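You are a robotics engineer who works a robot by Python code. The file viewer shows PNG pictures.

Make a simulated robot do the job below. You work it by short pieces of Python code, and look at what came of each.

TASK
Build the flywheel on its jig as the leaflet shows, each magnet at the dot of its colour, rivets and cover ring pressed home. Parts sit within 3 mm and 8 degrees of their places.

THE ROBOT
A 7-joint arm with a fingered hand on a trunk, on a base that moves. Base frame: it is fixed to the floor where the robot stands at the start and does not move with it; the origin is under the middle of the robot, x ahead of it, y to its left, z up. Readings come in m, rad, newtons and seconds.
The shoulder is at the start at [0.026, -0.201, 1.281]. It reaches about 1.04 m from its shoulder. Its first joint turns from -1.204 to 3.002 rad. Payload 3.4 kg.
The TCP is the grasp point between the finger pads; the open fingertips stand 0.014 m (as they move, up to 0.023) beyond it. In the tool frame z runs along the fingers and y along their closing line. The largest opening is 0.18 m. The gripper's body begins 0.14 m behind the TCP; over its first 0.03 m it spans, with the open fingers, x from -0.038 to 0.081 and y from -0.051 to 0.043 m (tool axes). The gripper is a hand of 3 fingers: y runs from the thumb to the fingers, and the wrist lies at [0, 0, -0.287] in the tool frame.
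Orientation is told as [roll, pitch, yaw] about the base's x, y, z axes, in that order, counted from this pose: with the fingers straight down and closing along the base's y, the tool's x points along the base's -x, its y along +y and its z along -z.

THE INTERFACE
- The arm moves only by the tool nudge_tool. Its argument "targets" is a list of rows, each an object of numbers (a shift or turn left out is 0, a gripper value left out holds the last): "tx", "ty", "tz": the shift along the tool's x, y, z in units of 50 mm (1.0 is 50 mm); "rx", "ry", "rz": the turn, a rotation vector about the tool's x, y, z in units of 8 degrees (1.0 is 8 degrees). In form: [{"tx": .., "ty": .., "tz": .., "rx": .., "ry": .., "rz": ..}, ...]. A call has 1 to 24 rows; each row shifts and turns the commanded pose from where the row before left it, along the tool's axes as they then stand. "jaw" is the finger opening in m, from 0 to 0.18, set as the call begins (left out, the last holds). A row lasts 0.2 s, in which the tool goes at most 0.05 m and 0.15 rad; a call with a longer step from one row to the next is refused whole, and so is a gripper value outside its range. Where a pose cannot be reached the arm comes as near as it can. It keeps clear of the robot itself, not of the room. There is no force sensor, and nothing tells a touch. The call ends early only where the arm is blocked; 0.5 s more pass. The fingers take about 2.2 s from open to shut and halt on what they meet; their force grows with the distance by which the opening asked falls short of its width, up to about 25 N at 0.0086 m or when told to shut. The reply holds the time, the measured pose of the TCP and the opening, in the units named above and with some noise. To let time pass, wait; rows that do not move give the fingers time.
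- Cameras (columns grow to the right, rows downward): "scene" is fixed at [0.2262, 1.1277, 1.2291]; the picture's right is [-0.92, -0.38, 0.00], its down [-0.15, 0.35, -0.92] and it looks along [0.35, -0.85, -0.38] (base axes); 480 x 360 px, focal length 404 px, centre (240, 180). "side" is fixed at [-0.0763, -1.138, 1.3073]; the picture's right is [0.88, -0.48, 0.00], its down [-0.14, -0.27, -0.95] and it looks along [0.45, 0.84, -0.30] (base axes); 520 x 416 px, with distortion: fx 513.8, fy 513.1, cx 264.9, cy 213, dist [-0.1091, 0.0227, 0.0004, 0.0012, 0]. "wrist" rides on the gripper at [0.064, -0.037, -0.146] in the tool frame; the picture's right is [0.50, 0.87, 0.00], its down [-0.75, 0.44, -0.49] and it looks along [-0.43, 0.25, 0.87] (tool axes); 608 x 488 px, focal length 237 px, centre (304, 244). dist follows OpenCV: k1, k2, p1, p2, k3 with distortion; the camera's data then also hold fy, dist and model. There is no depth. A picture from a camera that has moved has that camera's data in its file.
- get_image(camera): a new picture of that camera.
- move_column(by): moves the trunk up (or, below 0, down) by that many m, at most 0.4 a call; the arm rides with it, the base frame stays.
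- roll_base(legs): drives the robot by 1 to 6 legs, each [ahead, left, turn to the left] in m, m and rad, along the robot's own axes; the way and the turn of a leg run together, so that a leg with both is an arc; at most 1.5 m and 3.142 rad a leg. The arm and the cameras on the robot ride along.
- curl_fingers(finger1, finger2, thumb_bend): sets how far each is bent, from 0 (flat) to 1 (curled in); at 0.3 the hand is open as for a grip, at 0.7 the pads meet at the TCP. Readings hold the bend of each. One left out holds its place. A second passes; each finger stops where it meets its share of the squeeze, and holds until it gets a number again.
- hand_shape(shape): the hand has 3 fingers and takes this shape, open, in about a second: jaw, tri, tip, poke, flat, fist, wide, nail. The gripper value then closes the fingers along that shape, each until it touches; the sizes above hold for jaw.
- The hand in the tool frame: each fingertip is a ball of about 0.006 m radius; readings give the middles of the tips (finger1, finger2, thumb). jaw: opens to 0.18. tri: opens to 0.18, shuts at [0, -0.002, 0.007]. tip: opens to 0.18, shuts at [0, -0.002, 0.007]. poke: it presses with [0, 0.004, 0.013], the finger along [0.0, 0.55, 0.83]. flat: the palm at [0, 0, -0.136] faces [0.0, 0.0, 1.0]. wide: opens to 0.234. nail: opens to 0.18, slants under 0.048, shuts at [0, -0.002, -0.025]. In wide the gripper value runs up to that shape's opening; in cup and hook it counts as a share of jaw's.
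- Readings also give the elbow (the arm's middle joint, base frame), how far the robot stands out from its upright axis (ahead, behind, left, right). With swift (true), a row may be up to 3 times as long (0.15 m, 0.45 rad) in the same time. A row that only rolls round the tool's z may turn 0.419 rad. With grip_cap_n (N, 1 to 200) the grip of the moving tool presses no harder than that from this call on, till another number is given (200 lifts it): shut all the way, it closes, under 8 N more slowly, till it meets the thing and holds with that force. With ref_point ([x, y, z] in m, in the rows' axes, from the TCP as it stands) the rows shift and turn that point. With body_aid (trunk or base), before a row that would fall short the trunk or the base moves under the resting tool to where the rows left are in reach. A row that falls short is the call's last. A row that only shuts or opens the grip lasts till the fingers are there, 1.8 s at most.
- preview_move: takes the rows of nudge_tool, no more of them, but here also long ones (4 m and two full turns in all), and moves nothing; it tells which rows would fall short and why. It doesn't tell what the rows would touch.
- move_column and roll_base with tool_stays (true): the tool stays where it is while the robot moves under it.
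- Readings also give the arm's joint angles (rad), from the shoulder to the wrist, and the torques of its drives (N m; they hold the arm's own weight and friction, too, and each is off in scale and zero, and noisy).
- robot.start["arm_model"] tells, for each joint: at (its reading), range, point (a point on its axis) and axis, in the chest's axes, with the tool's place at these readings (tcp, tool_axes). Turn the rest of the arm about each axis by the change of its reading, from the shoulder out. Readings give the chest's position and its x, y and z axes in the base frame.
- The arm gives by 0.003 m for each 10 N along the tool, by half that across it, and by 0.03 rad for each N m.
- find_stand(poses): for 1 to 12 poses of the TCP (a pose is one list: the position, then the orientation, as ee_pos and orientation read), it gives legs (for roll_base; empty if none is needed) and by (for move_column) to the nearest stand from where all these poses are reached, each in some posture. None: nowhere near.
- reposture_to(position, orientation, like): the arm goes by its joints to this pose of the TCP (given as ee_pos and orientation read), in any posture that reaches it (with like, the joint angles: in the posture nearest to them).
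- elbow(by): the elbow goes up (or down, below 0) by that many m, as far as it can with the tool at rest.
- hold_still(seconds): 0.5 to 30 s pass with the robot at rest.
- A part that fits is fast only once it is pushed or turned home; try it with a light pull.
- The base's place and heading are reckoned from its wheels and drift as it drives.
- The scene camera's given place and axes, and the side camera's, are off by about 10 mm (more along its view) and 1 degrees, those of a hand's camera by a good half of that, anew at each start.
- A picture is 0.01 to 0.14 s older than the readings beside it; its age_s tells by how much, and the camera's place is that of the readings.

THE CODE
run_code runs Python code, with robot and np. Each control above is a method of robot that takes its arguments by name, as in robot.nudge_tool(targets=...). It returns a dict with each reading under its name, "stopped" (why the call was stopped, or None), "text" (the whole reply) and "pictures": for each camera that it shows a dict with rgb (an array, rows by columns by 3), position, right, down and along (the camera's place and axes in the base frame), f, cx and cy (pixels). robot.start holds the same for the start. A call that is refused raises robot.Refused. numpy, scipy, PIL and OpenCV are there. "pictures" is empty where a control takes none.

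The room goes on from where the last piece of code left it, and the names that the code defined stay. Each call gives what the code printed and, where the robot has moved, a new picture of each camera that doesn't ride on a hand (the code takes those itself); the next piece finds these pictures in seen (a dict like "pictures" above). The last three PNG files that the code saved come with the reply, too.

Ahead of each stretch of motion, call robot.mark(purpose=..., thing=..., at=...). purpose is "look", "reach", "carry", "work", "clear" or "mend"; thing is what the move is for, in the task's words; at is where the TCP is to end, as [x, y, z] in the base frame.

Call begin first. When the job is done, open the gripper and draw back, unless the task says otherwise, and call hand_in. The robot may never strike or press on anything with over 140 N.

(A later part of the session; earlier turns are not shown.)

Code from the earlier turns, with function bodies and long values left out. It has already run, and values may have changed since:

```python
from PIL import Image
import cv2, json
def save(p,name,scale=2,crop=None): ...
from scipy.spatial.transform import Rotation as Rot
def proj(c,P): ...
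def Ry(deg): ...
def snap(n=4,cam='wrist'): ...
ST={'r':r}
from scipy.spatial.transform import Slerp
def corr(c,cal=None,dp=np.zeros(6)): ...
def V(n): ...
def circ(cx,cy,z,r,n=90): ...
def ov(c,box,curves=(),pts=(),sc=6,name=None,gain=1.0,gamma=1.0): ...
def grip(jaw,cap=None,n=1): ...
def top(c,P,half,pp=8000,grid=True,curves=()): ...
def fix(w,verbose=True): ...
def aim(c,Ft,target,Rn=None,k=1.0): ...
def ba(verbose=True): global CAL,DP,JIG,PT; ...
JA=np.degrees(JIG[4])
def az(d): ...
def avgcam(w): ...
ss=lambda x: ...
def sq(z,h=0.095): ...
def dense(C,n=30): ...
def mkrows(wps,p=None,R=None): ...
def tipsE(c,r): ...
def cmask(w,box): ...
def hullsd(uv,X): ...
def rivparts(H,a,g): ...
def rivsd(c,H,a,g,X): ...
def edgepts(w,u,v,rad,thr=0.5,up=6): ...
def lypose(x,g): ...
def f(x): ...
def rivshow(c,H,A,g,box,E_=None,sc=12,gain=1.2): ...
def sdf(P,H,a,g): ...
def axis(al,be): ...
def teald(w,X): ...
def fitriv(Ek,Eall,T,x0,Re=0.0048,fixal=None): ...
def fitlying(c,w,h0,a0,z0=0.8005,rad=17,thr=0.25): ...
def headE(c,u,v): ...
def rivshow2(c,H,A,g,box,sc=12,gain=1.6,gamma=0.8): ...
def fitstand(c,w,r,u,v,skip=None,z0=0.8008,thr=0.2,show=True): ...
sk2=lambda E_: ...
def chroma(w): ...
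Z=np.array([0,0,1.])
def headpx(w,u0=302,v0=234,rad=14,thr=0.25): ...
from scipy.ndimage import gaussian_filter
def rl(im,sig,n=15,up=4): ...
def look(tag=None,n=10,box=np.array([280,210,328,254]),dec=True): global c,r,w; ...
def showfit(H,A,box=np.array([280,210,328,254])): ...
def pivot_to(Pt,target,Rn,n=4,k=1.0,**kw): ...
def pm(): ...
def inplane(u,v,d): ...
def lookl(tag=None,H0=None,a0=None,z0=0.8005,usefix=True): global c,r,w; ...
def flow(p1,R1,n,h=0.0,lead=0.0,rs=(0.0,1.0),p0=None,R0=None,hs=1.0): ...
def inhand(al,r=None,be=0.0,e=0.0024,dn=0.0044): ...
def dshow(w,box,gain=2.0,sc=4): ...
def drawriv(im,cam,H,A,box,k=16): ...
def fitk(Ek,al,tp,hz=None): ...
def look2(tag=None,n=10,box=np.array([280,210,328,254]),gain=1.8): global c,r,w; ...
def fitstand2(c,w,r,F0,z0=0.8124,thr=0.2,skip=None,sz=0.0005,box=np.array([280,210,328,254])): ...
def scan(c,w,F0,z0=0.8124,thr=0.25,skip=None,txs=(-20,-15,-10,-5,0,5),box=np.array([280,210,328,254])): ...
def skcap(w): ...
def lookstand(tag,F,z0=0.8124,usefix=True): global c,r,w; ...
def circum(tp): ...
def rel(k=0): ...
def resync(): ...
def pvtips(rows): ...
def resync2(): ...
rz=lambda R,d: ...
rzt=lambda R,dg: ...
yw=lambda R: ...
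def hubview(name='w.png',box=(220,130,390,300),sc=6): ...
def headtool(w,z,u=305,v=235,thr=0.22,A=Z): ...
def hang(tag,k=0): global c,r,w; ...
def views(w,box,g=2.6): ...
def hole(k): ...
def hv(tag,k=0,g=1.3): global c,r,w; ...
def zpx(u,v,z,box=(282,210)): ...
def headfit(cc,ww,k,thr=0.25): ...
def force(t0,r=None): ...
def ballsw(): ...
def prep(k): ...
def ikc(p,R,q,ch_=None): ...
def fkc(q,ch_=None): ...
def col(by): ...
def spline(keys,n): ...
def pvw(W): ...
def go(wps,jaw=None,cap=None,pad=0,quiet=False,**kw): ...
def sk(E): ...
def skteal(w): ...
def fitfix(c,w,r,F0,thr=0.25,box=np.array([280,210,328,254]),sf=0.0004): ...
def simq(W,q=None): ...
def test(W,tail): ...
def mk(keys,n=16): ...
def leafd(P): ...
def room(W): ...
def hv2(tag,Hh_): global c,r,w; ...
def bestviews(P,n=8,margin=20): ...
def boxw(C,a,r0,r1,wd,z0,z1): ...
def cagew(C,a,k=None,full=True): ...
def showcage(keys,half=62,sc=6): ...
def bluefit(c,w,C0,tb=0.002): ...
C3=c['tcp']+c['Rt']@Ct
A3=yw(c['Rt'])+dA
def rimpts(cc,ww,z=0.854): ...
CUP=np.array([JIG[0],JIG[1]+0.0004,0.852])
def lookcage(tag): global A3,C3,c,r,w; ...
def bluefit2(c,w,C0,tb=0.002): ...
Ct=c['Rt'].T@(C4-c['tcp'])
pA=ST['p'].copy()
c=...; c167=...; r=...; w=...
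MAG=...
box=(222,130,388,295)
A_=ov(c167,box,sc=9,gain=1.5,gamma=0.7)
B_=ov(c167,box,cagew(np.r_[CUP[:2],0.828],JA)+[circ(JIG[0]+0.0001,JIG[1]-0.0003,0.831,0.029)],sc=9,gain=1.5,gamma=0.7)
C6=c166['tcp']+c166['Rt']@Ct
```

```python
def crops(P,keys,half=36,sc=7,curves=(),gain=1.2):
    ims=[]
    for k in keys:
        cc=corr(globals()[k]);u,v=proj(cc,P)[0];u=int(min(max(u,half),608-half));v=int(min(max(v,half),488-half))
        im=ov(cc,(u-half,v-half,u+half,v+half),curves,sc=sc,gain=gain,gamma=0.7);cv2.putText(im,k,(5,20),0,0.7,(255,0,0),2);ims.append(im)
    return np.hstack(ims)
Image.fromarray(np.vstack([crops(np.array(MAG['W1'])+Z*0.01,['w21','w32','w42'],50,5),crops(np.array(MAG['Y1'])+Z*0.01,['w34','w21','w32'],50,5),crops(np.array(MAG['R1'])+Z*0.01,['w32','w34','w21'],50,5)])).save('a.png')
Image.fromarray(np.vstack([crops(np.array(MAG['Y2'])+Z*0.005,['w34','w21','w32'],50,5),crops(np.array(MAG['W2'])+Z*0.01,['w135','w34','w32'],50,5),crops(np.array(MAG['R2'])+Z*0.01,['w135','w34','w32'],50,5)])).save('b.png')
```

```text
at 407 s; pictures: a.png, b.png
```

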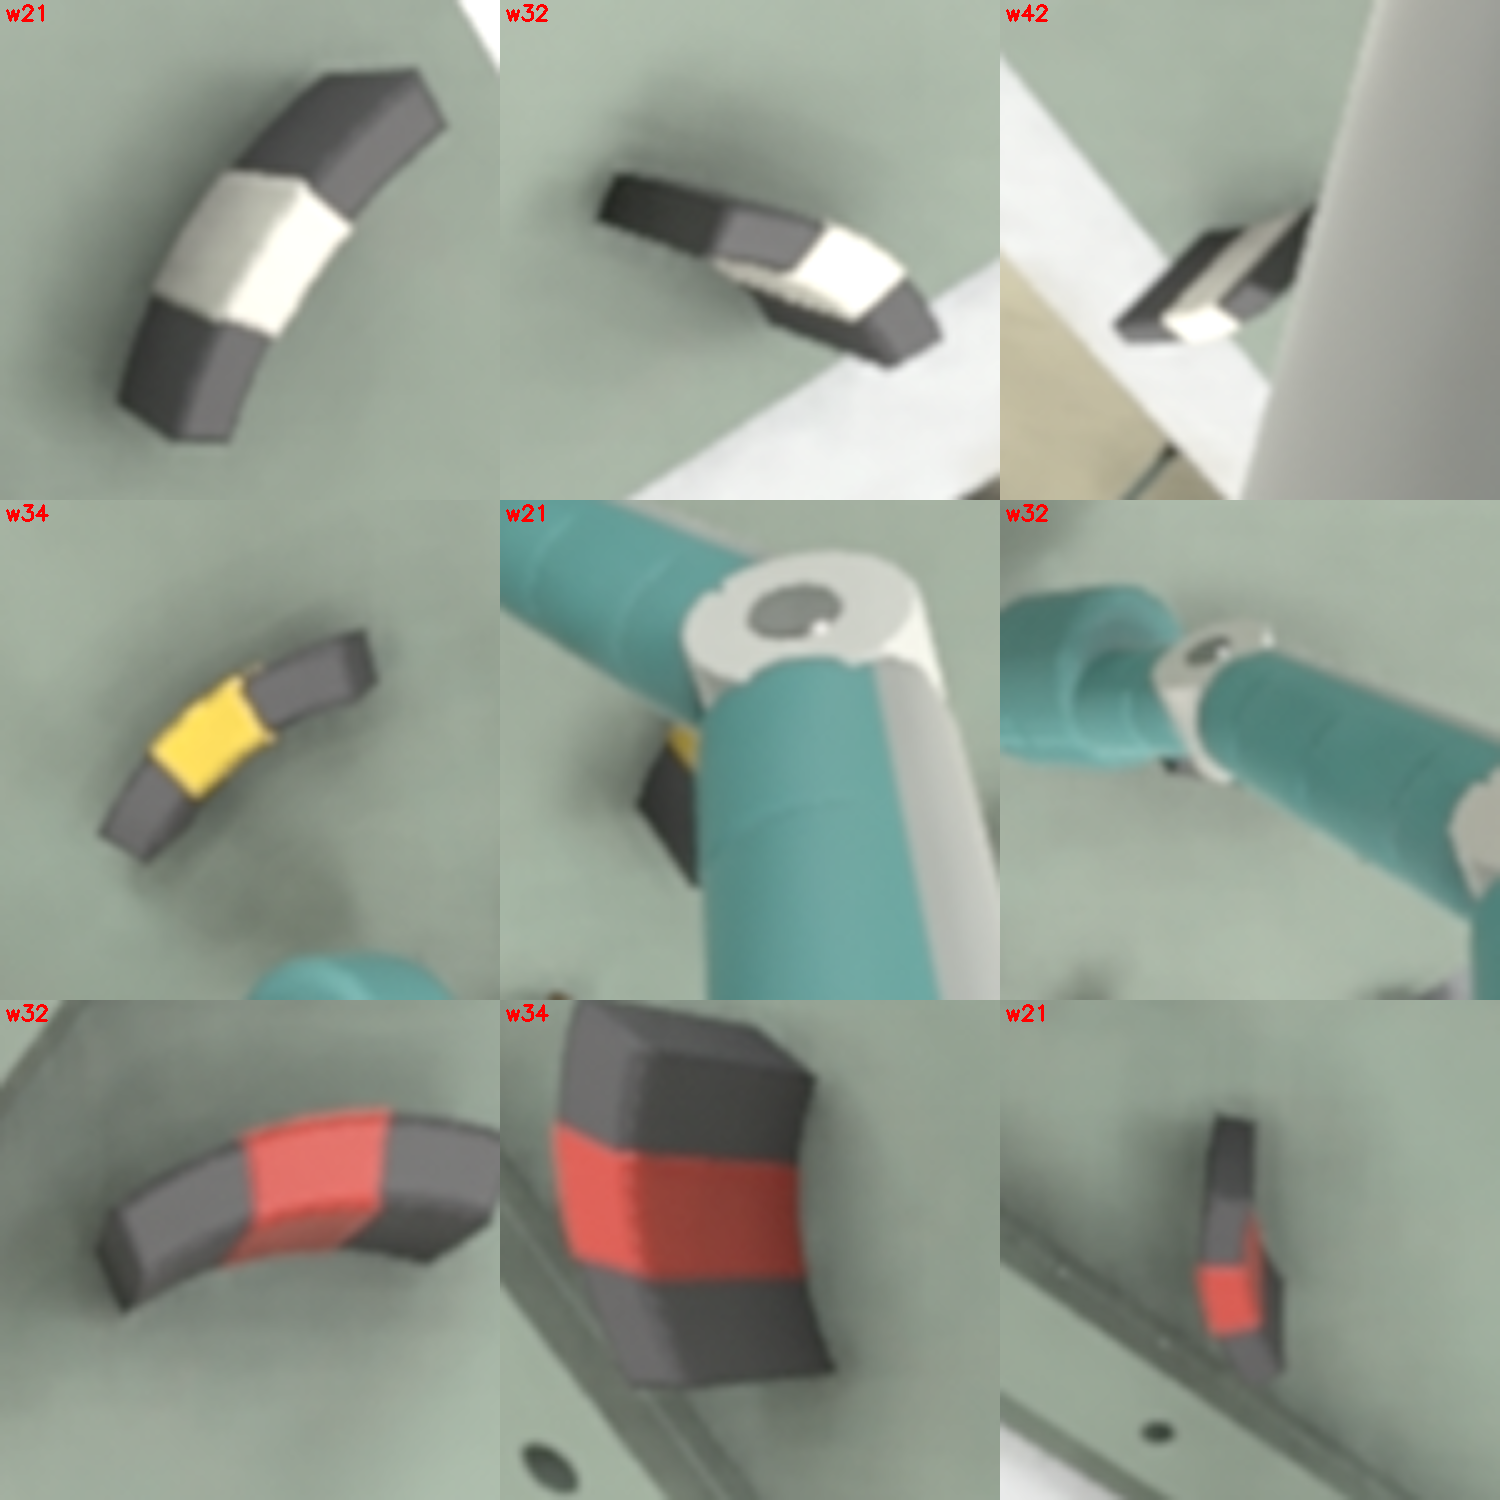

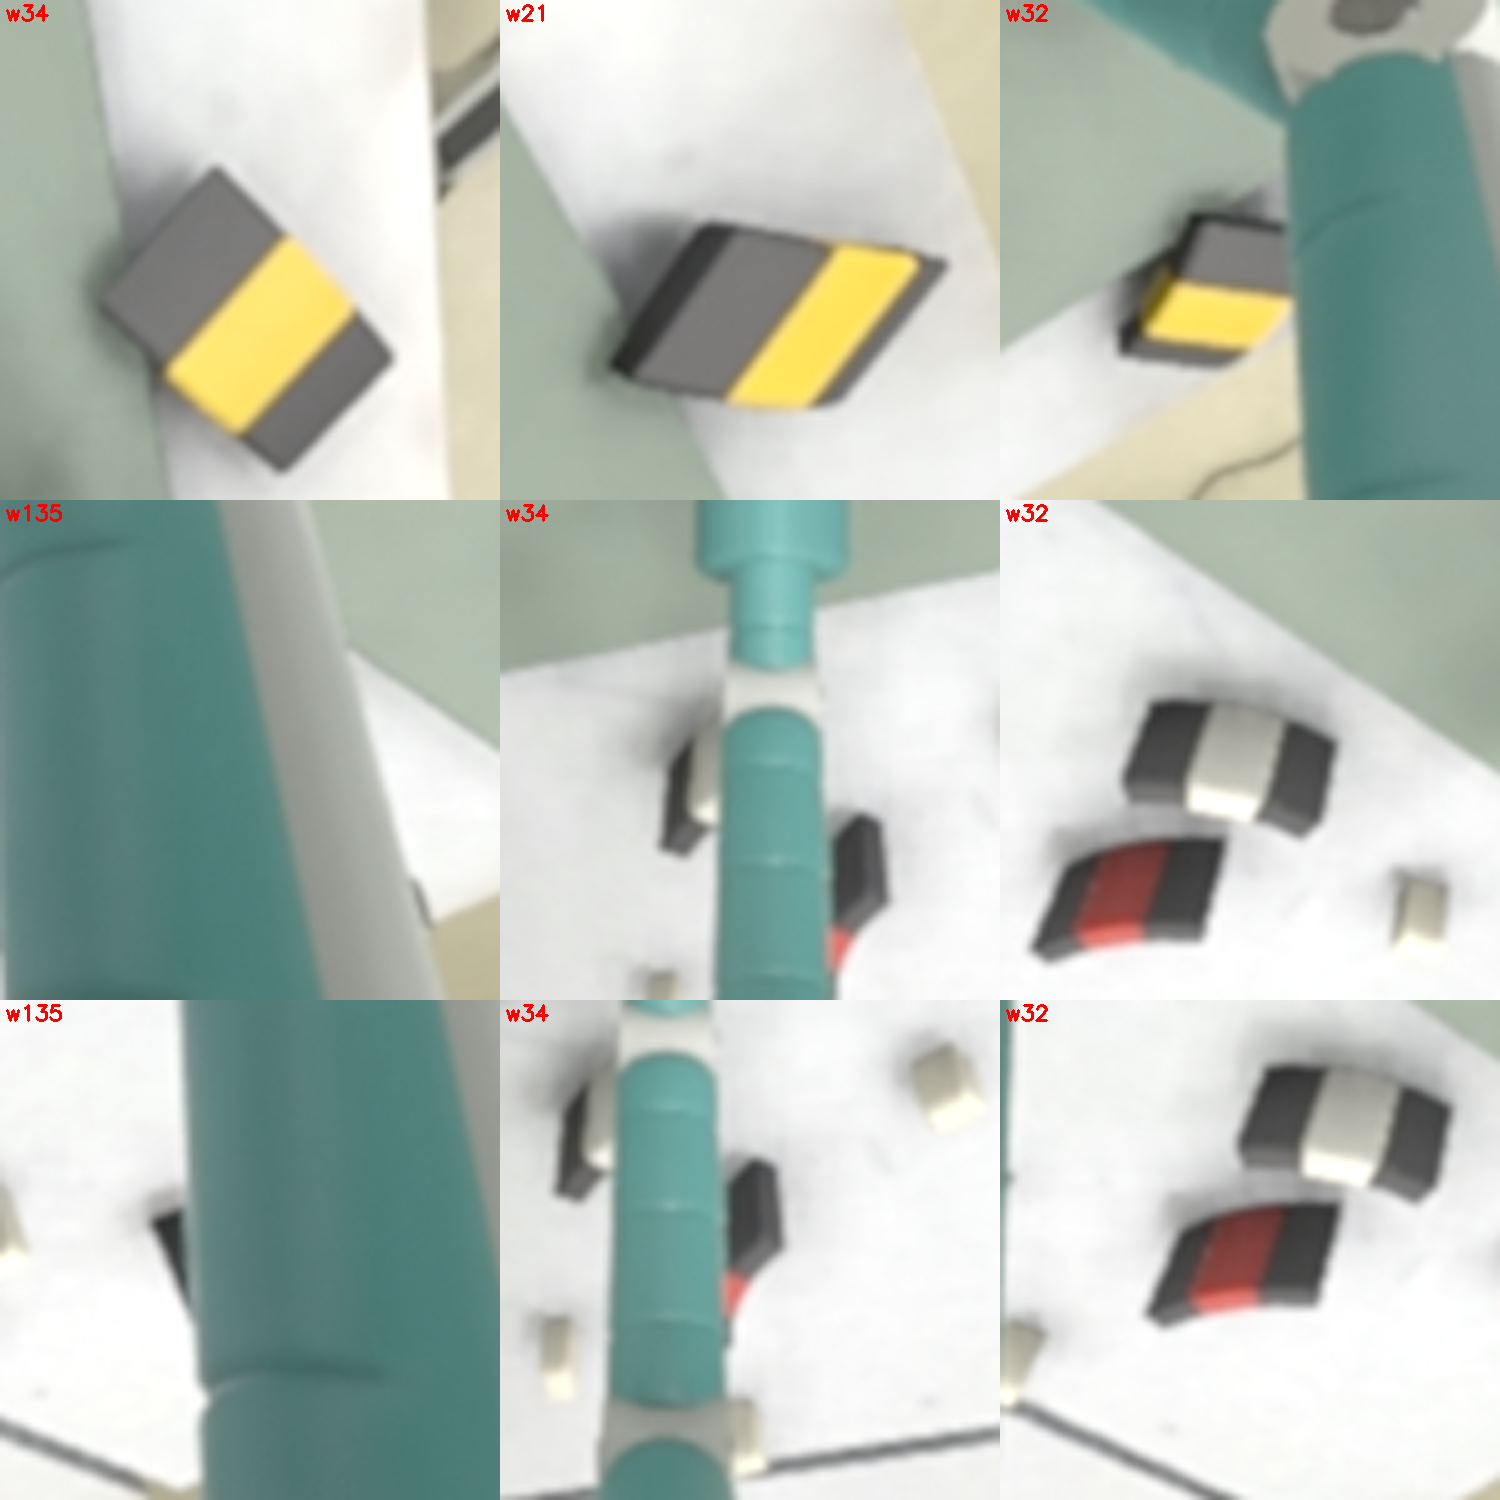

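```python
MG=np.array([0.0465,0.054,22.5,0.021,7.0])  # Ri,Ro,half angle,H,band half angle
def magfaces(g=None):
    """frame: x outward (convex side), z up, origin at the bottom, mid thickness, mid length"""
    Ri,Ro,ha,H,hb=MG if g is None else g;Rm=(Ri+Ro)/2;A=np.radians([-ha,-(ha+hb)/2,-hb,0,hb,(ha+hb)/2,ha]);F=[]
    P=lambda R,a,z:[R*np.cos(a)-Rm,R*np.sin(a),z]
    for i in range(6):
        a,b=A[i],A[i+1];k=i//2
        F+=[([P(Ri,a,H),P(Ro,a,H),P(Ro,b,H),P(Ri,b,H)],k),([P(Ri,a,0),P(Ri,b,0),P(Ro,b,0),P(Ro,a,0)],3+k),
            ([P(Ro,a,0),P(Ro,b,0),P(Ro,b,H),P(Ro,a,H)],6+i),([P(Ri,a,0),P(Ri,a,H),P(Ri,b,H),P(Ri,b,0)],12+i)]
    a=A[0];F.append(([P(Ri,a,0),P(Ro,a,0),P(Ro,a,H),P(Ri,a,H)],18));a=A[-1];F.append(([P(Ri,a,0),P(Ri,a,H),P(Ro,a,H),P(Ro,a,0)],19))
    return [(np.array(p),k) for p,k in F]
def Rz(d): return Rot.from_rotvec([0,0,np.radians(d)]).as_matrix()
def visfaces(cam,F,M,R):
    out=[]
    for p,k in F:
        Q=M+p@R.T;n=np.cross(Q[1]-Q[0],Q[2]-Q[1]);d=cam['position']-Q.mean(0)
        if n@d>0: out.append((np.linalg.norm(d),Q,k))
    return sorted(out,key=lambda t:-t[0])
def cover(cam,F,M,R,box,S=8,sig=0.9):
    x0,y0,x1,y1=box;lab=np.zeros(((y1-y0)*S,(x1-x0)*S),np.uint8)
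    for _,Q,k in visfaces(cam,F,M,R):
        uv=(proj(cam,Q)-[x0,y0])*S-0.5;cv2.fillPoly(lab,[(uv*16).round().astype(np.int32)],int(k)+1,cv2.LINE_8,4)
    ks=np.nonzero(np.bincount(lab.ravel()))[0];C=np.array([cv2.GaussianBlur(cv2.resize((lab==k).astype(np.float32),(x1-x0,y1-y0),interpolation=cv2.INTER_AREA),(0,0),sig) for k in ks]);return ks,C
def tealmask(im,dil=2):
    s=gaussian_filter(im,(0.6,0.6,0));m=((s[...,1]-s[...,0])>0.2*s[...,1]+3)&((s[...,2]-s[...,0])>0.12*s[...,1]+2)
    return cv2.dilate(m.astype(np.uint8),np.ones((2*dil+1,2*dil+1),np.uint8))>0
class View:
    def __init__(s,cam,F,M,R,pad=5,extra=None):
        s.cam=cam;uv=proj(cam,np.vstack([M+p@R.T for p,_ in F]));lo=np.maximum(np.floor(uv.min(0))-pad-2,0).astype(int);hi=np.minimum(np.ceil(uv.max(0))+pad+2,cam['rgb'].shape[1::-1]).astype(int)
        s.box=(lo[0],lo[1],hi[0],hi[1]);s.im=np.asarray(cam['rgb'],np.float32)[lo[1]:hi[1],lo[0]:hi[0]];ks,C=cover(cam,F,M,R,s.box)
        near=cv2.dilate((C[0]<0.5).astype(np.uint8),cv2.getStructuringElement(cv2.MORPH_ELLIPSE,(2*pad+1,2*pad+1)))>0
        s.m=near&~tealmask(s.im)
        if extra is not None: s.m&=~extra[lo[1]:hi[1],lo[0]:hi[0]]
        yy,xx=np.mgrid[0:hi[1]-lo[1],0:hi[0]-lo[0]];xx=xx/xx.max()*2-1;yy=yy/yy.max()*2-1
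        s.B=np.array([xx*0+1,xx,yy,xx*xx,xx*yy,yy*yy,xx**3,xx*xx*yy,xx*yy*yy,yy**3])[:,s.m];s.y=np.sqrt(s.im[s.m]+8);s.w=np.ones(len(s.y))
    def res(s,F,M,R,rew=False):
        ks,C=cover(s.cam,F,M,R,s.box);C=C[:,s.m];A=np.vstack([s.B*C[0],C[1:]]).T;y=s.im[s.m]
        for it in range(3 if rew else 1):
            Aw=A*s.w[:,None];x=np.linalg.solve(Aw.T@Aw+1e-3*np.eye(A.shape[1]),Aw.T@(y*s.w[:,None]));e=A@x-y
            if rew: n=np.linalg.norm(e,axis=1);s.w=1/np.sqrt(1+(n/(2.5*np.median(n)+3))**2)
        return (e*s.w[:,None]).ravel()
def rfit(views,model,x0,step,prior=None,it=12,verbose=False):
    """model(x)->list of (faces,M,R), one for each view"""
    x=np.array(x0,float);step=np.array(step,float)
    def f(x,rew=False):
        e=np.concatenate([v.res(*m,rew=rew) for v,m in zip(views,model(x))])/20
        return e if prior is None else np.r_[e,prior(x)]
    for k in range(it):
        e=f(x,rew=k>=2);J=np.array([(f(x+np.eye(len(x))[i]*step)-f(x-np.eye(len(x))[i]*step))/2 for i in range(len(x))]).T
        d=-np.linalg.solve(J.T@J+1e-3*np.eye(len(x)),J.T@e);d*=min(1,4/np.abs(d).max());best=(e@e,0)
        for a in (1,2):
            e2=f(x+a*d*step)
            if e2@e2<best[0]:best=(e2@e2,a)
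        x=x+best[1]*d*step
        if k>=3 and (best[1]==0 or np.abs(d).max()<0.08): break
    sd=np.sqrt(np.diag(np.linalg.inv(J.T@J+1e-6*np.eye(len(x)))))*step
    return x,sd,20*np.sqrt(np.mean(e**2))
def wire(cam,F,M,R): return [np.vstack([Q,Q[:1]]) for _,Q,k in visfaces(cam,F,M,R)]
def showm(cam,F,M,R,half=45,sc=5,gain=1.2,extra=()):
    u,v=proj(cam,np.vstack([M+p@R.T for p,_ in F]).mean(0))[0];Hh_,Ww=cam['rgb'].shape[:2];u=int(min(max(u,half),Ww-half));v=int(min(max(v,half),Hh_-half))
    return ov(cam,(u-half,v-half,u+half,v+half),wire(cam,F,M,R)+list(extra),sc=sc,gain=gain,gamma=0.7)
ims=[]
for k,keys in dict(W1=['w21'],Y1=['w34'],R1=['w32'],W2=['w32'],R2=['w32'],Y2=['w34']).items():
    P=np.array(MAG[k])+Z*(0.021 if k!='Y2' else 0.008);im=top(corr(globals()[keys[0]]),P,0.04,6000);cv2.putText(im,k,(5,20),0,0.7,(255,0,0),2);ims.append(im)
Image.fromarray(np.vstack([np.hstack(ims[:3]),np.hstack(ims[3:])])).save('a.png')
```

```text
at 407 s; pictures: a.png
```

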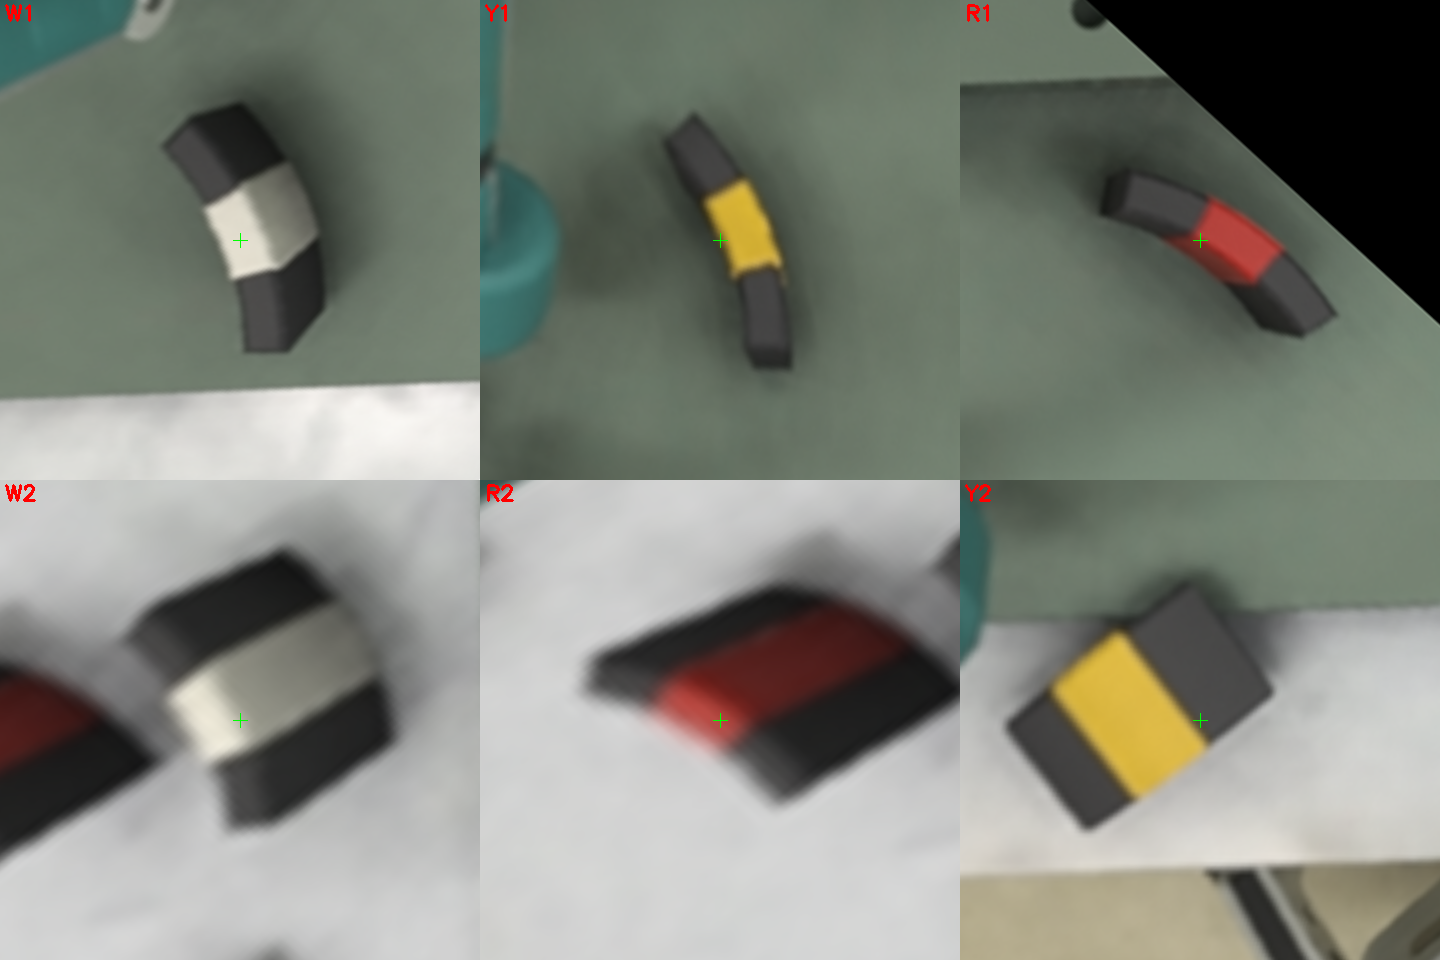

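```python
import time
MP={'W1':[0.469,0.335,0.806,-67],'Y1':[0.502,0.4263,0.806,-69],'R1':[0.605,0.370,0.806,-35],'W2':[0.501,0.606,0.8005,-63],'R2':[0.489,0.658,0.8005,-30]}
def fitup(cam,x,F=None,it=14,pad=5,extra=None):
    F=magfaces() if F is None else F
    for rep in range(2):
        v=View(cam,F,np.array(x[:3]),Rz(x[3]),pad=pad+(3 if rep==0 else 0),extra=extra)
        y,sd,rms=rfit([v],lambda y:[(F,np.array([y[0],y[1],x[2]]),Rz(y[2]))],[x[0],x[1],x[3]],[0.0004,0.0004,1.0],it=it);x=[y[0],y[1],x[2],y[2]]
    return x,rms
t_=time.time();OBS=[];ims=[]
for k,key in [('W1','w21'),('W1','w32'),('Y1','w34'),('R1','w32'),('R1','w34'),('R1','w21'),('W2','w32'),('R2','w32')]:
    cc=corr(globals()[key]);x,rms=fitup(cc,MP[k]);print(k,key,np.round(x,4),round(rms,1));OBS.append((k,cc,x));ims.append(showm(cc,magfaces(),np.array(x[:3]),Rz(x[3]),48,4))
print(time.time()-t_)
Image.fromarray(np.vstack([np.hstack(ims[:4]),np.hstack(ims[4:])])).save('a.png')
```

```text
W1 w21 [  0.4686   0.3347   0.806  -67.3692] 5.6
W1 w32 [  0.4659   0.3316   0.806  -68.1042] 5.7
Y1 w34 [  0.502   0.426   0.806 -68.739] 4.4
R1 w32 [  0.6052   0.3709   0.806  -35.8273] 5.1
R1 w34 [  0.6084   0.3703   0.806  -34.6803] 5.0
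R1 w21 [  0.6071   0.3735   0.806  -35.1643] 3.3
W2 w32 [  0.5012   0.604    0.8005 -60.818 ] 9.2
R2 w32 [  0.4896   0.6569   0.8005 -28.7207] 7.1
5.314136981964111
at 407 s; pictures: a.png
```

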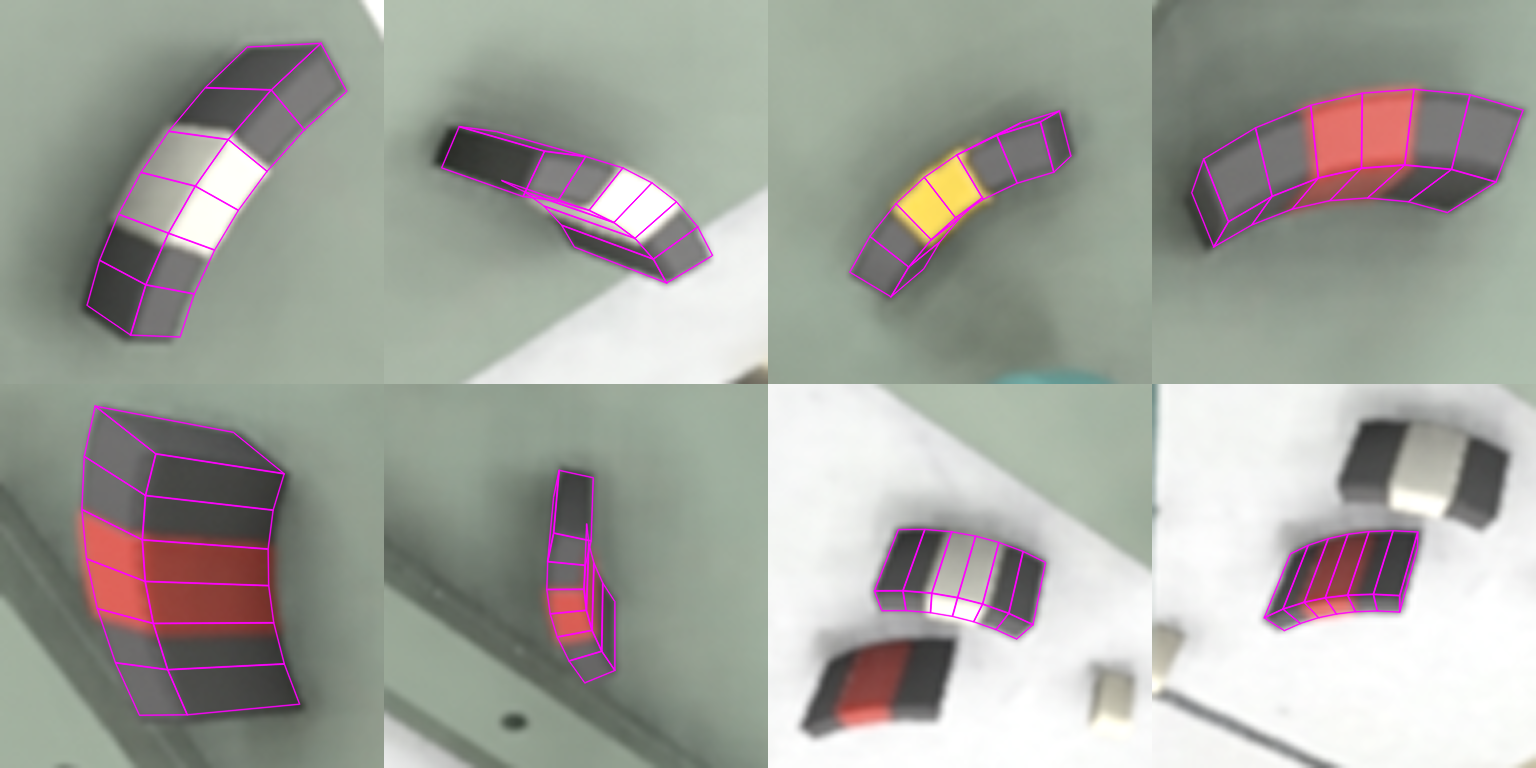

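```python
t_=time.time()
Vs=[View(cc,magfaces(),np.array(x[:3]),Rz(x[3])) for k,cc,x in OBS]
for rep in range(3):
    g,sd,rms=rfit(Vs,lambda g:[(magfaces(g),np.array(x[:3]),Rz(x[3])) for k,cc,x in OBS],MG,[0.0003,0.0003,0.4,0.0004,0.4],it=6,prior=lambda g:np.array([(g[1]-0.0542)/0.00005]))
    MG=g;OBS=[(k,cc,fitup(cc,x,it=5)[0]) for k,cc,x in OBS];print(g,rms,time.time()-t_)
for k,cc,x in OBS: print(k,np.round(x,4))
```

```text
[ 0.0465  0.054  22.8737  0.0213  7.9191] 5.194616513142378 8.26377010345459
[ 0.0468  0.0542 22.8936  0.0216  7.8989] 5.037813614095963 16.74474835395813
[ 0.0468  0.0542 22.8714  0.0217  7.8939] 5.006708756187512 24.874417304992676
W1 [  0.4692   0.3344   0.806  -67.6881]
W1 [  0.4662   0.3318   0.806  -68.3013]
Y1 [  0.5019   0.4259   0.806  -68.4434]
R1 [  0.6053   0.3711   0.806  -35.4037]
R1 [  0.6081   0.3708   0.806  -34.9131]
R1 [  0.6071   0.3736   0.806  -35.0974]
W2 [  0.5015   0.6034   0.8005 -60.1495]
R2 [  0.4899   0.6561   0.8005 -28.0296]
at 407 s; pictures: none, as the robot has not moved
```

```python
MF=magfaces();MH=MG[3]
MP.update(W1=[0.468,0.333,0.806,-68],Y1=[0.502,0.426,0.806,-68.4],R1=[0.607,0.372,0.806,-35.1],W2=[0.5015,0.6034,0.8005,-60.2],R2=[0.490,0.656,0.8005,-28])
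GD=0.0025;OUT=0.0026
def gpt(x): return np.array(x[:3])+az(x[3])*OUT+Z*(MH-GD)   # where the middle of the three balls belongs
BT=np.array([0,0,0.0073])
def keep(tag):
    globals()['w%s'%tag]=w;globals()['c%s'%tag]=c;globals()['r%s'%tag]=r
def ballsrel(M,R): return ((ballsw()-M)@R*1000).round(1)
def lookm(tag,k,n=10):
    global w,c,r
    w=snap(n);r=ST['r'];c=avgcam(w);keep(tag);x,rms=fitup(c,MP[k]);MP[k]=x
    print(k,np.round(x,4),'rms %.1f'%rms,'tcp-grip (out,tang,up)',((c['tcp']+c['Rt']@BT-gpt(x))@Rz(x[3])*1000).round(1),'yaw err %.1f'%((yw(c['Rt'])-x[3]+90+180)%360-180),'balls',ballsrel(np.array(x[:3]),Rz(x[3])).tolist())
    Image.fromarray(showm(c,MF,np.array(x[:3]),Rz(x[3]),60,7)).save('a.png');return x
x=MP['W1'];tgt=gpt(x)+Z*(0.0073+0.020);pA=ST['p'].copy()
W=[(pA+Z*0.015,None)]+flow(tgt,Ry(x[3]+270),9,h=0.022,p0=pA+Z*0.015)
print(np.array([w_[0] for w_ in W]).round(3))
robot.mark(purpose='reach',thing='white magnet',at=list(gpt(x)+Z*0.0073))
go(W,jaw=0.030,cap=10)
lookm(168,'W1');save(w,'b.png',2)
```

```text
[[0.555 0.113 0.883]
 [0.552 0.121 0.889]
 [0.544 0.141 0.893]
 [0.532 0.17  0.894]
 [0.519 0.204 0.892]
 [0.505 0.24  0.887]
 [0.491 0.274 0.879]
 [0.48  0.303 0.87 ]
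 [0.472 0.323 0.861]
 [0.469 0.331 0.853]]
t 409.6 pos [0.4677 0.3313 0.8543] err mm [-1.3  0.7  1.8] rot err deg [ 0.02 -0.05  0.04] w 0.0301 q [ 0.94  1.   -1.27  2.18 -1.99  1.56 -0.13] stopped None
W1 [  0.4679   0.3321   0.806  -68.6538] rms 3.5 tcp-grip (out,tang,up) [-2.1  0.1 20.9] yaw err 0.6 balls [[11.7, 19.5, 40.4], [12.2, -19.0, 39.8], [-20.3, -0.7, 39.9]]
at 410 s; pictures: scene, side, a.png, b.png
```

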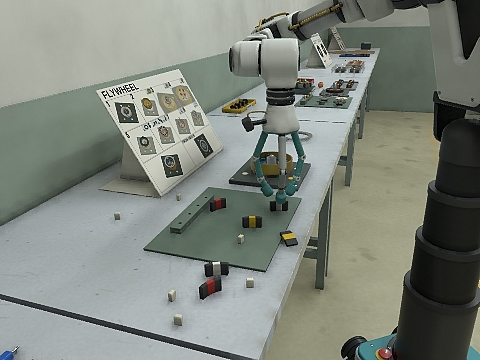

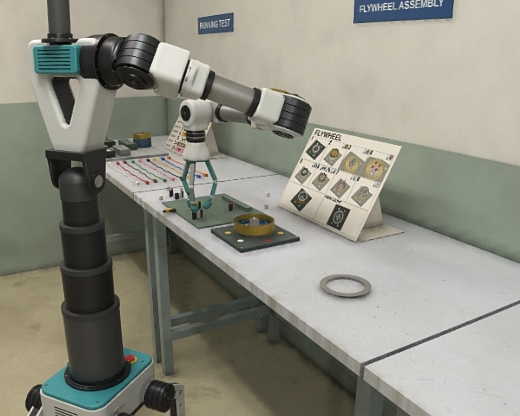

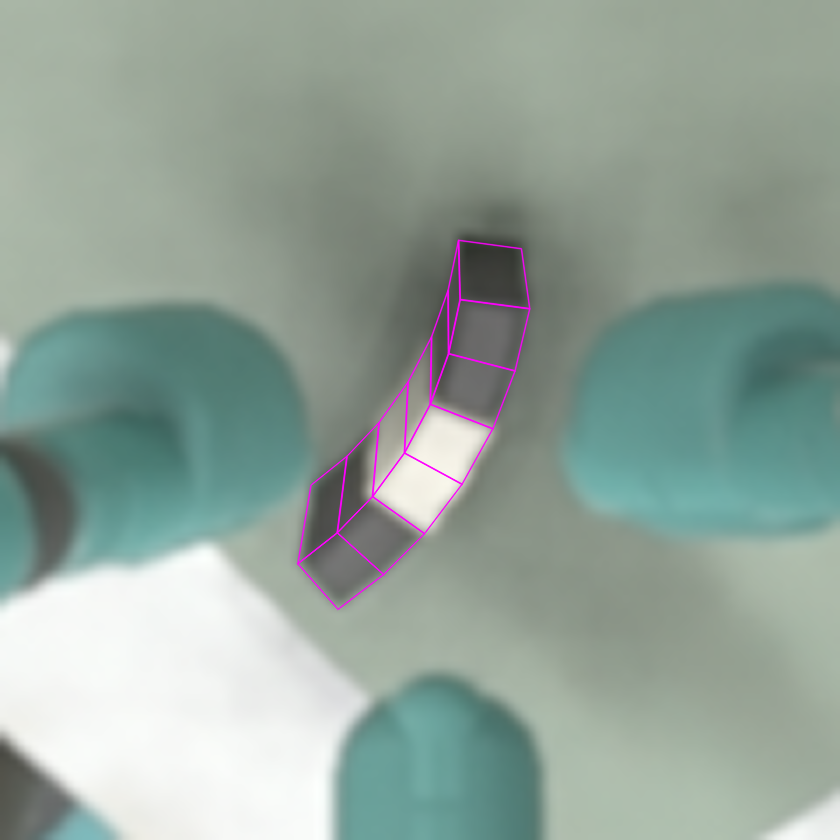

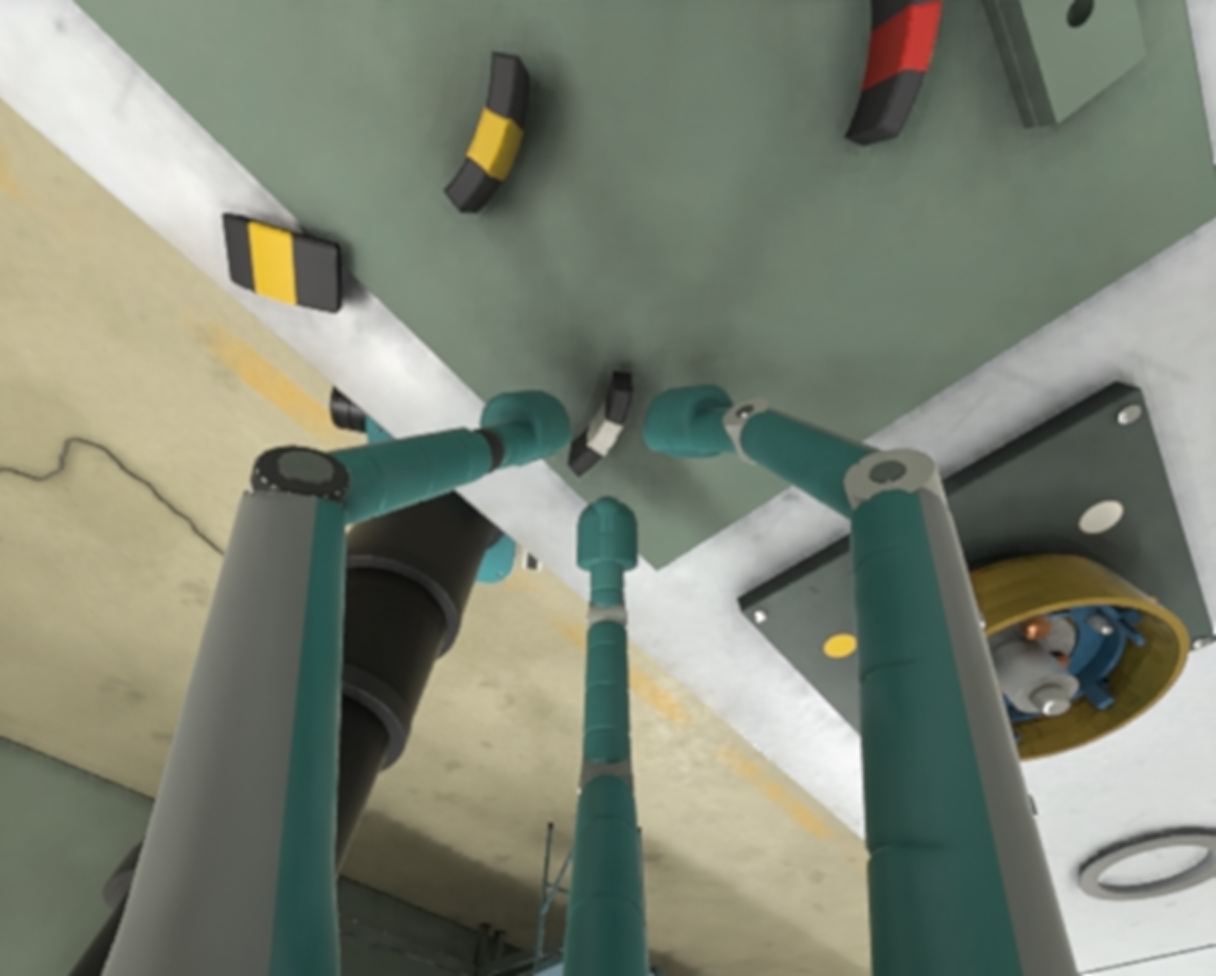

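```python
def fit6(cam,M,R,F=None,sp=(0.002,0.002,0.002),sr=(6,6,6),pad=4,it=14,extra=None):
    """pose near (M,R); shifts and turns in the part's own axes, with priors"""
    F=MF if F is None else F;piv=np.vstack([p for p,_ in F]).mean(0)
    def pose(y):
        Rn=R@Rot.from_rotvec(np.radians(y[3:])).as_matrix();return M+R@(piv+y[:3])-Rn@piv,Rn
    y=np.zeros(6)
    for rep in range(2):
        v=View(cam,F,*pose(y),pad=pad+(2 if rep==0 else 0),extra=extra)
        y,sd,rms=rfit([v],lambda y:[(F,*pose(y))],y,[0.0004]*3+[1.2]*3,prior=lambda y:0.5*y/np.r_[sp,sr],it=it)
    return pose(y)+(y,sd,rms)
x=MP['W1'];M_,R_,y,sd,rms=fit6(c,np.array(x[:3]),Rz(x[3]),sr=(0.3,0.3,3));print((y[:3]*1000).round(1),y[3:].round(1),(sd[:3]*1000).round(1),rms)
tgt=aim(c,BT,gpt(x),Ry(x[3]+270));pA=ST['p'].copy()
go([(np.r_[tgt[:2],pA[2]-0.008],Ry(x[3]+270)),(np.r_[tgt[:2],pA[2]-0.016],None),(tgt,None)],jaw=0.022)
x=lookm(169,'W1');M_,R_,y,sd,rms=fit6(c,np.array(x[:3]),Rz(x[3]),sr=(0.3,0.3,3));print((y[:3]*1000).round(1),y[3:].round(1),(sd[:3]*1000).round(1),rms)
```

```text
[-0.   0.  -0.4] [0.9 0.6 0.1] [0.1 0.2 0.3] 3.4188784876707574
t 410.8 pos [0.4697 0.3296 0.8321] err mm [0.  1.  0.4] rot err deg [ 0.   -0.    0.17] w 0.0233 q [ 0.91  1.   -1.29  2.15 -2.03  1.52 -0.14] stopped None
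W1 [  0.4675   0.3316   0.806  -68.2825] rms 4.3 tcp-grip (out,tang,up) [ 0.5  1.4 -0.9] yaw err -0.3 balls [[11.2, 15.9, 18.5], [10.9, -13.4, 19.1], [-13.9, 1.5, 18.6]]
[-0.1  0.1  0.1] [0.4 0.3 0.1] [0.1 0.3 0.5] 4.011510285909005
at 411 s; pictures: scene, side, a.png
```

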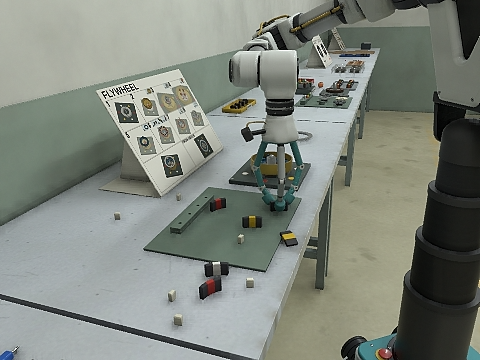

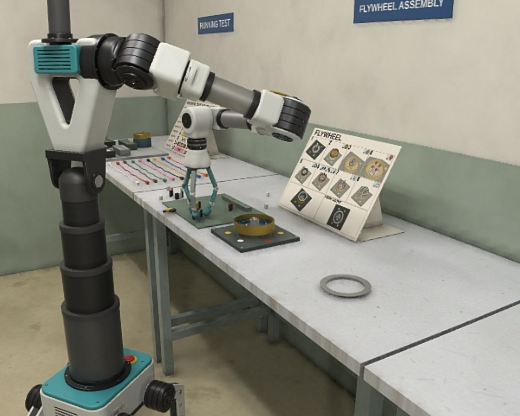

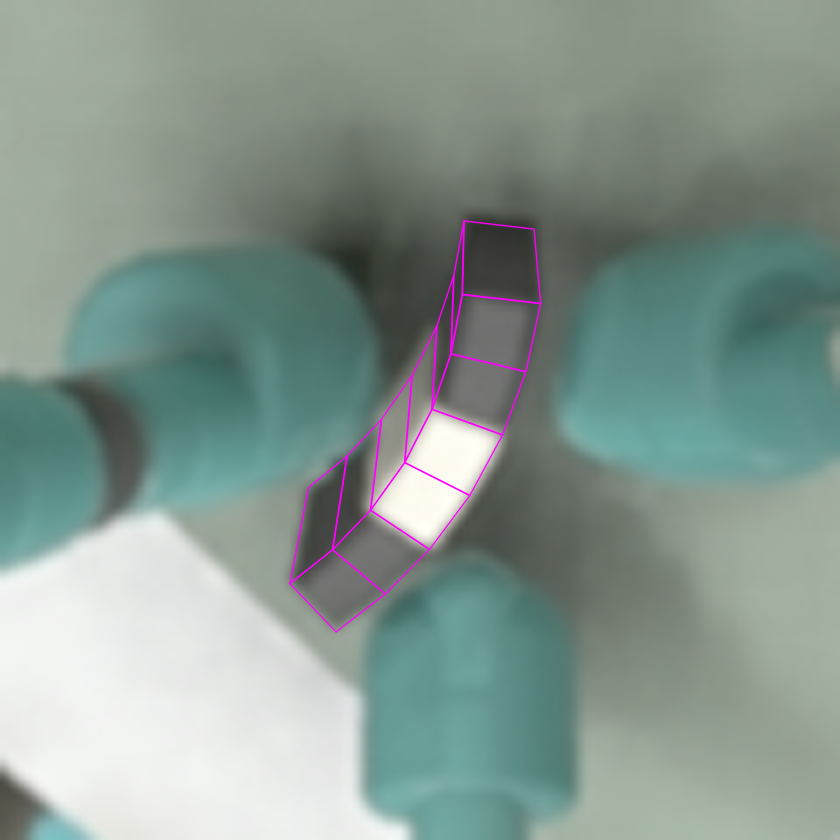

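```python
grip(0,8)
w=snap(12);r=ST['r'];c=avgcam(w);keep(170);x=MP['W1']
M_,R_,y,sd,rms=fit6(c,np.array(x[:3]),Rz(x[3]),sp=(0.002,0.002,0.0007));print((y[:3]*1000).round(1),y[3:].round(1),(sd[:3]*1000).round(1),sd[3:].round(1),rms)
print(ballsrel(M_,R_))
Mt=c['Rt'].T@(M_-c['tcp']);Rmt=c['Rt'].T@R_
Image.fromarray(showm(c,MF,M_,R_,50,9)).save('a.png')
```

```text
t 412.0 pos [0.4697 0.3297 0.832 ] err mm [0.  1.1 0.3] rot err deg [ 0.   -0.    0.17] w 0.0102 q [ 0.91  1.   -1.29  2.15 -2.03  1.52 -0.14] stopped None
tips [[0.0063, 0.0049, 0.006], [-0.0053, 0.0053, 0.006], [-0.0005, -0.011, 0.0074]] [0.7, 0.7, 0.67]
[1.1 0.7 1.4] [-0.1  0.4  1.1] [0.2 0.4 0.7] [0.7 1.  0.4] 2.5813940262682444
[[ 7.   6.8 18.3]
 [ 7.1 -4.8 18.3]
 [-9.1  0.4 16.7]]
at 412 s; pictures: scene, side, a.png
```

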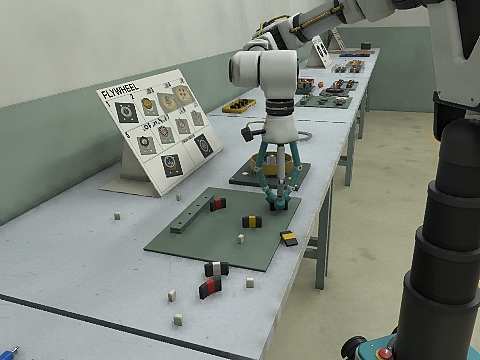

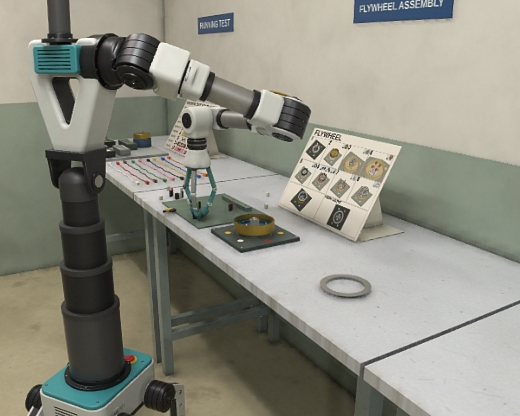

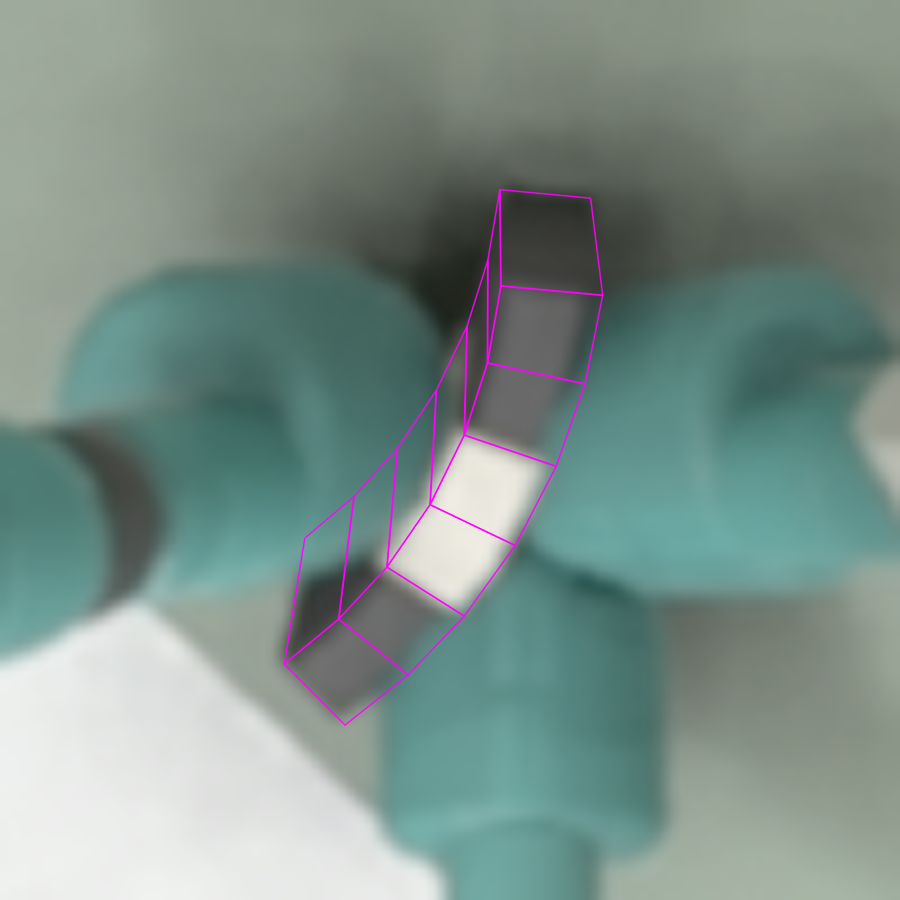

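```python
M_,R_,y,sd,rms=fit6(c,np.array(x[:3]),Rz(x[3]),sp=(0.002,0.002,0.0002));print((y[:3]*1000).round(1),y[3:].round(1),rms,ballsrel(M_,R_).tolist())
Mt=c['Rt'].T@(M_-c['tcp']);Rmt=c['Rt'].T@R_
def pocket(a,z=0.8298,R=0.0505): return np.r_[CUP[:2]+az(a)[:2]*R,z]
def handfor(a,tl=0.0):
    """hand orientation that holds the part facing a, its top leaning inward by tl degrees"""
    return Rz(a)@Rot.from_rotvec([0,-np.radians(tl),0]).as_matrix()@Rmt.T
def carry(tgt,Rn,ztop=0.895,n=12,lift=0.02,turn=None):
    pA=ST['p'].copy();W=[(pA+Z*0.005,None),(pA+Z*lift,None)];P0=pA+Z*lift;Ra=ST['R']
    y0=yw(Ra);dy=((yw(Rn)-y0+180)%360-180) if turn is None else turn+((yw(Rn)-y0-turn+180)%360-180)
    Re=Rz(-dy)@Rn;sl=Slerp([0,1],Rot.from_matrix([Ra,Re]));n=max(n,int(abs(dy)/5.6)+1)
    for s in np.linspace(0,1,n+1)[1:]:
        u=ss(min(1,s/0.92));p=P0+(tgt-P0)*u;zt=max(ztop,tgt[2],P0[2])
        p[2]=P0[2]+(zt-P0[2])*np.sin(min(1,s/0.5)*np.pi/2)-(zt-tgt[2])*ss(np.clip((s-0.75)/0.25,0,1))
        v=0.4*s+0.6*ss(s);W.append((p,Rz(dy*v)@sl(v).as_matrix()))
    return W
PA=JA+210
Rn=handfor(PA);tgt=aim(c,Mt,pocket(PA,0.857,0.049),Rn);W=carry(tgt,Rn);print(np.array([w_[0] for w_ in W]).round(3)[[0,3,6,9,-3,-2,-1]],len(mkrows(W)[0]),yw(Rn))
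robot.mark(purpose='carry',thing='white magnet',at=list(tgt))
go(W);t0=ST['r']['joint torques']
CAGE=np.r_[CUP[:2],0.8278]
def pocketw(a):
    A=np.linspace(-24.1,24.1,14);L=[np.array([CAGE+az(a+t)*R+Z*z for t in A]) for R,z in ((0.046,0.009),(0.0547,0.0242))]
    for s in (-30,30): L+=boxw(CAGE,a+s,0.046,0.0537,0.0103,0.002,0.009)[:1]
    return L
def lookin(tag,a,refit=True,sz=0.0003,F=None,half=50):
    global w,c,r,Mt,Rmt,M_,R_
    w=snap(12);r=ST['r'];c=fix(w,False);keep(tag);F=MF if F is None else F
    M_=c['tcp']+c['Rt']@Mt;R_=c['Rt']@Rmt
    if refit:
        M_,R_,y,sd,rms=fit6(c,M_,R_,F,sp=(0.001,0.001,sz),sr=(3,3,3),pad=3);print('refit',(y[:3]*1000).round(1),y[3:].round(1),'sd',sd[3:].round(1),'rms %.1f'%rms)
        Mt=c['Rt'].T@(M_-c['tcp']);Rmt=c['Rt'].T@R_
    e=(M_-pocket(a))@Rz(a);rv=np.degrees(Rot.from_matrix(Rz(a).T@R_).as_rotvec())
    print('foot (out,tang,up)',(e*1000).round(1),'turn (roll,out-lean,yaw)',rv.round(1),'balls over rim',((ballsw()[:,2]-0.852)*1000).round(1),'F',force(t0),r['fingertips'])
    im=showm(c,F,M_,R_,half,8,1.5,extra=pocketw(a));u,v=proj(c,np.vstack([M_+p@R_.T for p,_ in F]).mean(0))[0];u,v=int(u),int(v)
    Image.fromarray(np.hstack([ov(c,(u-half,v-half,u+half,v+half),sc=8,gain=1.5,gamma=0.7),im])).save('a.png');return e,rv
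lookin(171,PA)
```

```text
[ 1.2 -0.   0.2] [-1.3  1.6  0.7] 2.5178810143359676 [[6.7, 7.4, 19.8], [6.9, -4.2, 19.5], [-9.3, 1.0, 17.8]]
[[0.47  0.329 0.837]
 [0.472 0.315 0.869]
 [0.483 0.256 0.889]
 [0.497 0.178 0.895]
 [0.513 0.087 0.889]
 [0.514 0.085 0.885]
 [0.514 0.085 0.883]] 17 121.1391467332152
t 415.9 pos [0.5143 0.0844 0.8827] err mm [ 0.4 -0.5  0.1] rot err deg [-0.03  0.01 -0.04] w 0.0099 q [ 0.85  1.81 -1.36  2.31 -1.81  1.13  0.73] stopped None
refit [-1.9 -0.2  0.2] [-0.6  3.1 -1.6] sd [1.  1.3 0.5] rms 3.8
foot (out,tang,up) [-4.   0.5 25.9] turn (roll,out-lean,yaw) [-0.6  3.2 -1.7] balls over rim [23.8 23.1 20.9] F [-0. -0. -0.] [[0.0057, 0.0034, 0.0055], [-0.0046, 0.003, 0.0059], [-0.0001, -0.0121, 0.0078]]
at 416 s; pictures: scene, side, a.png
```

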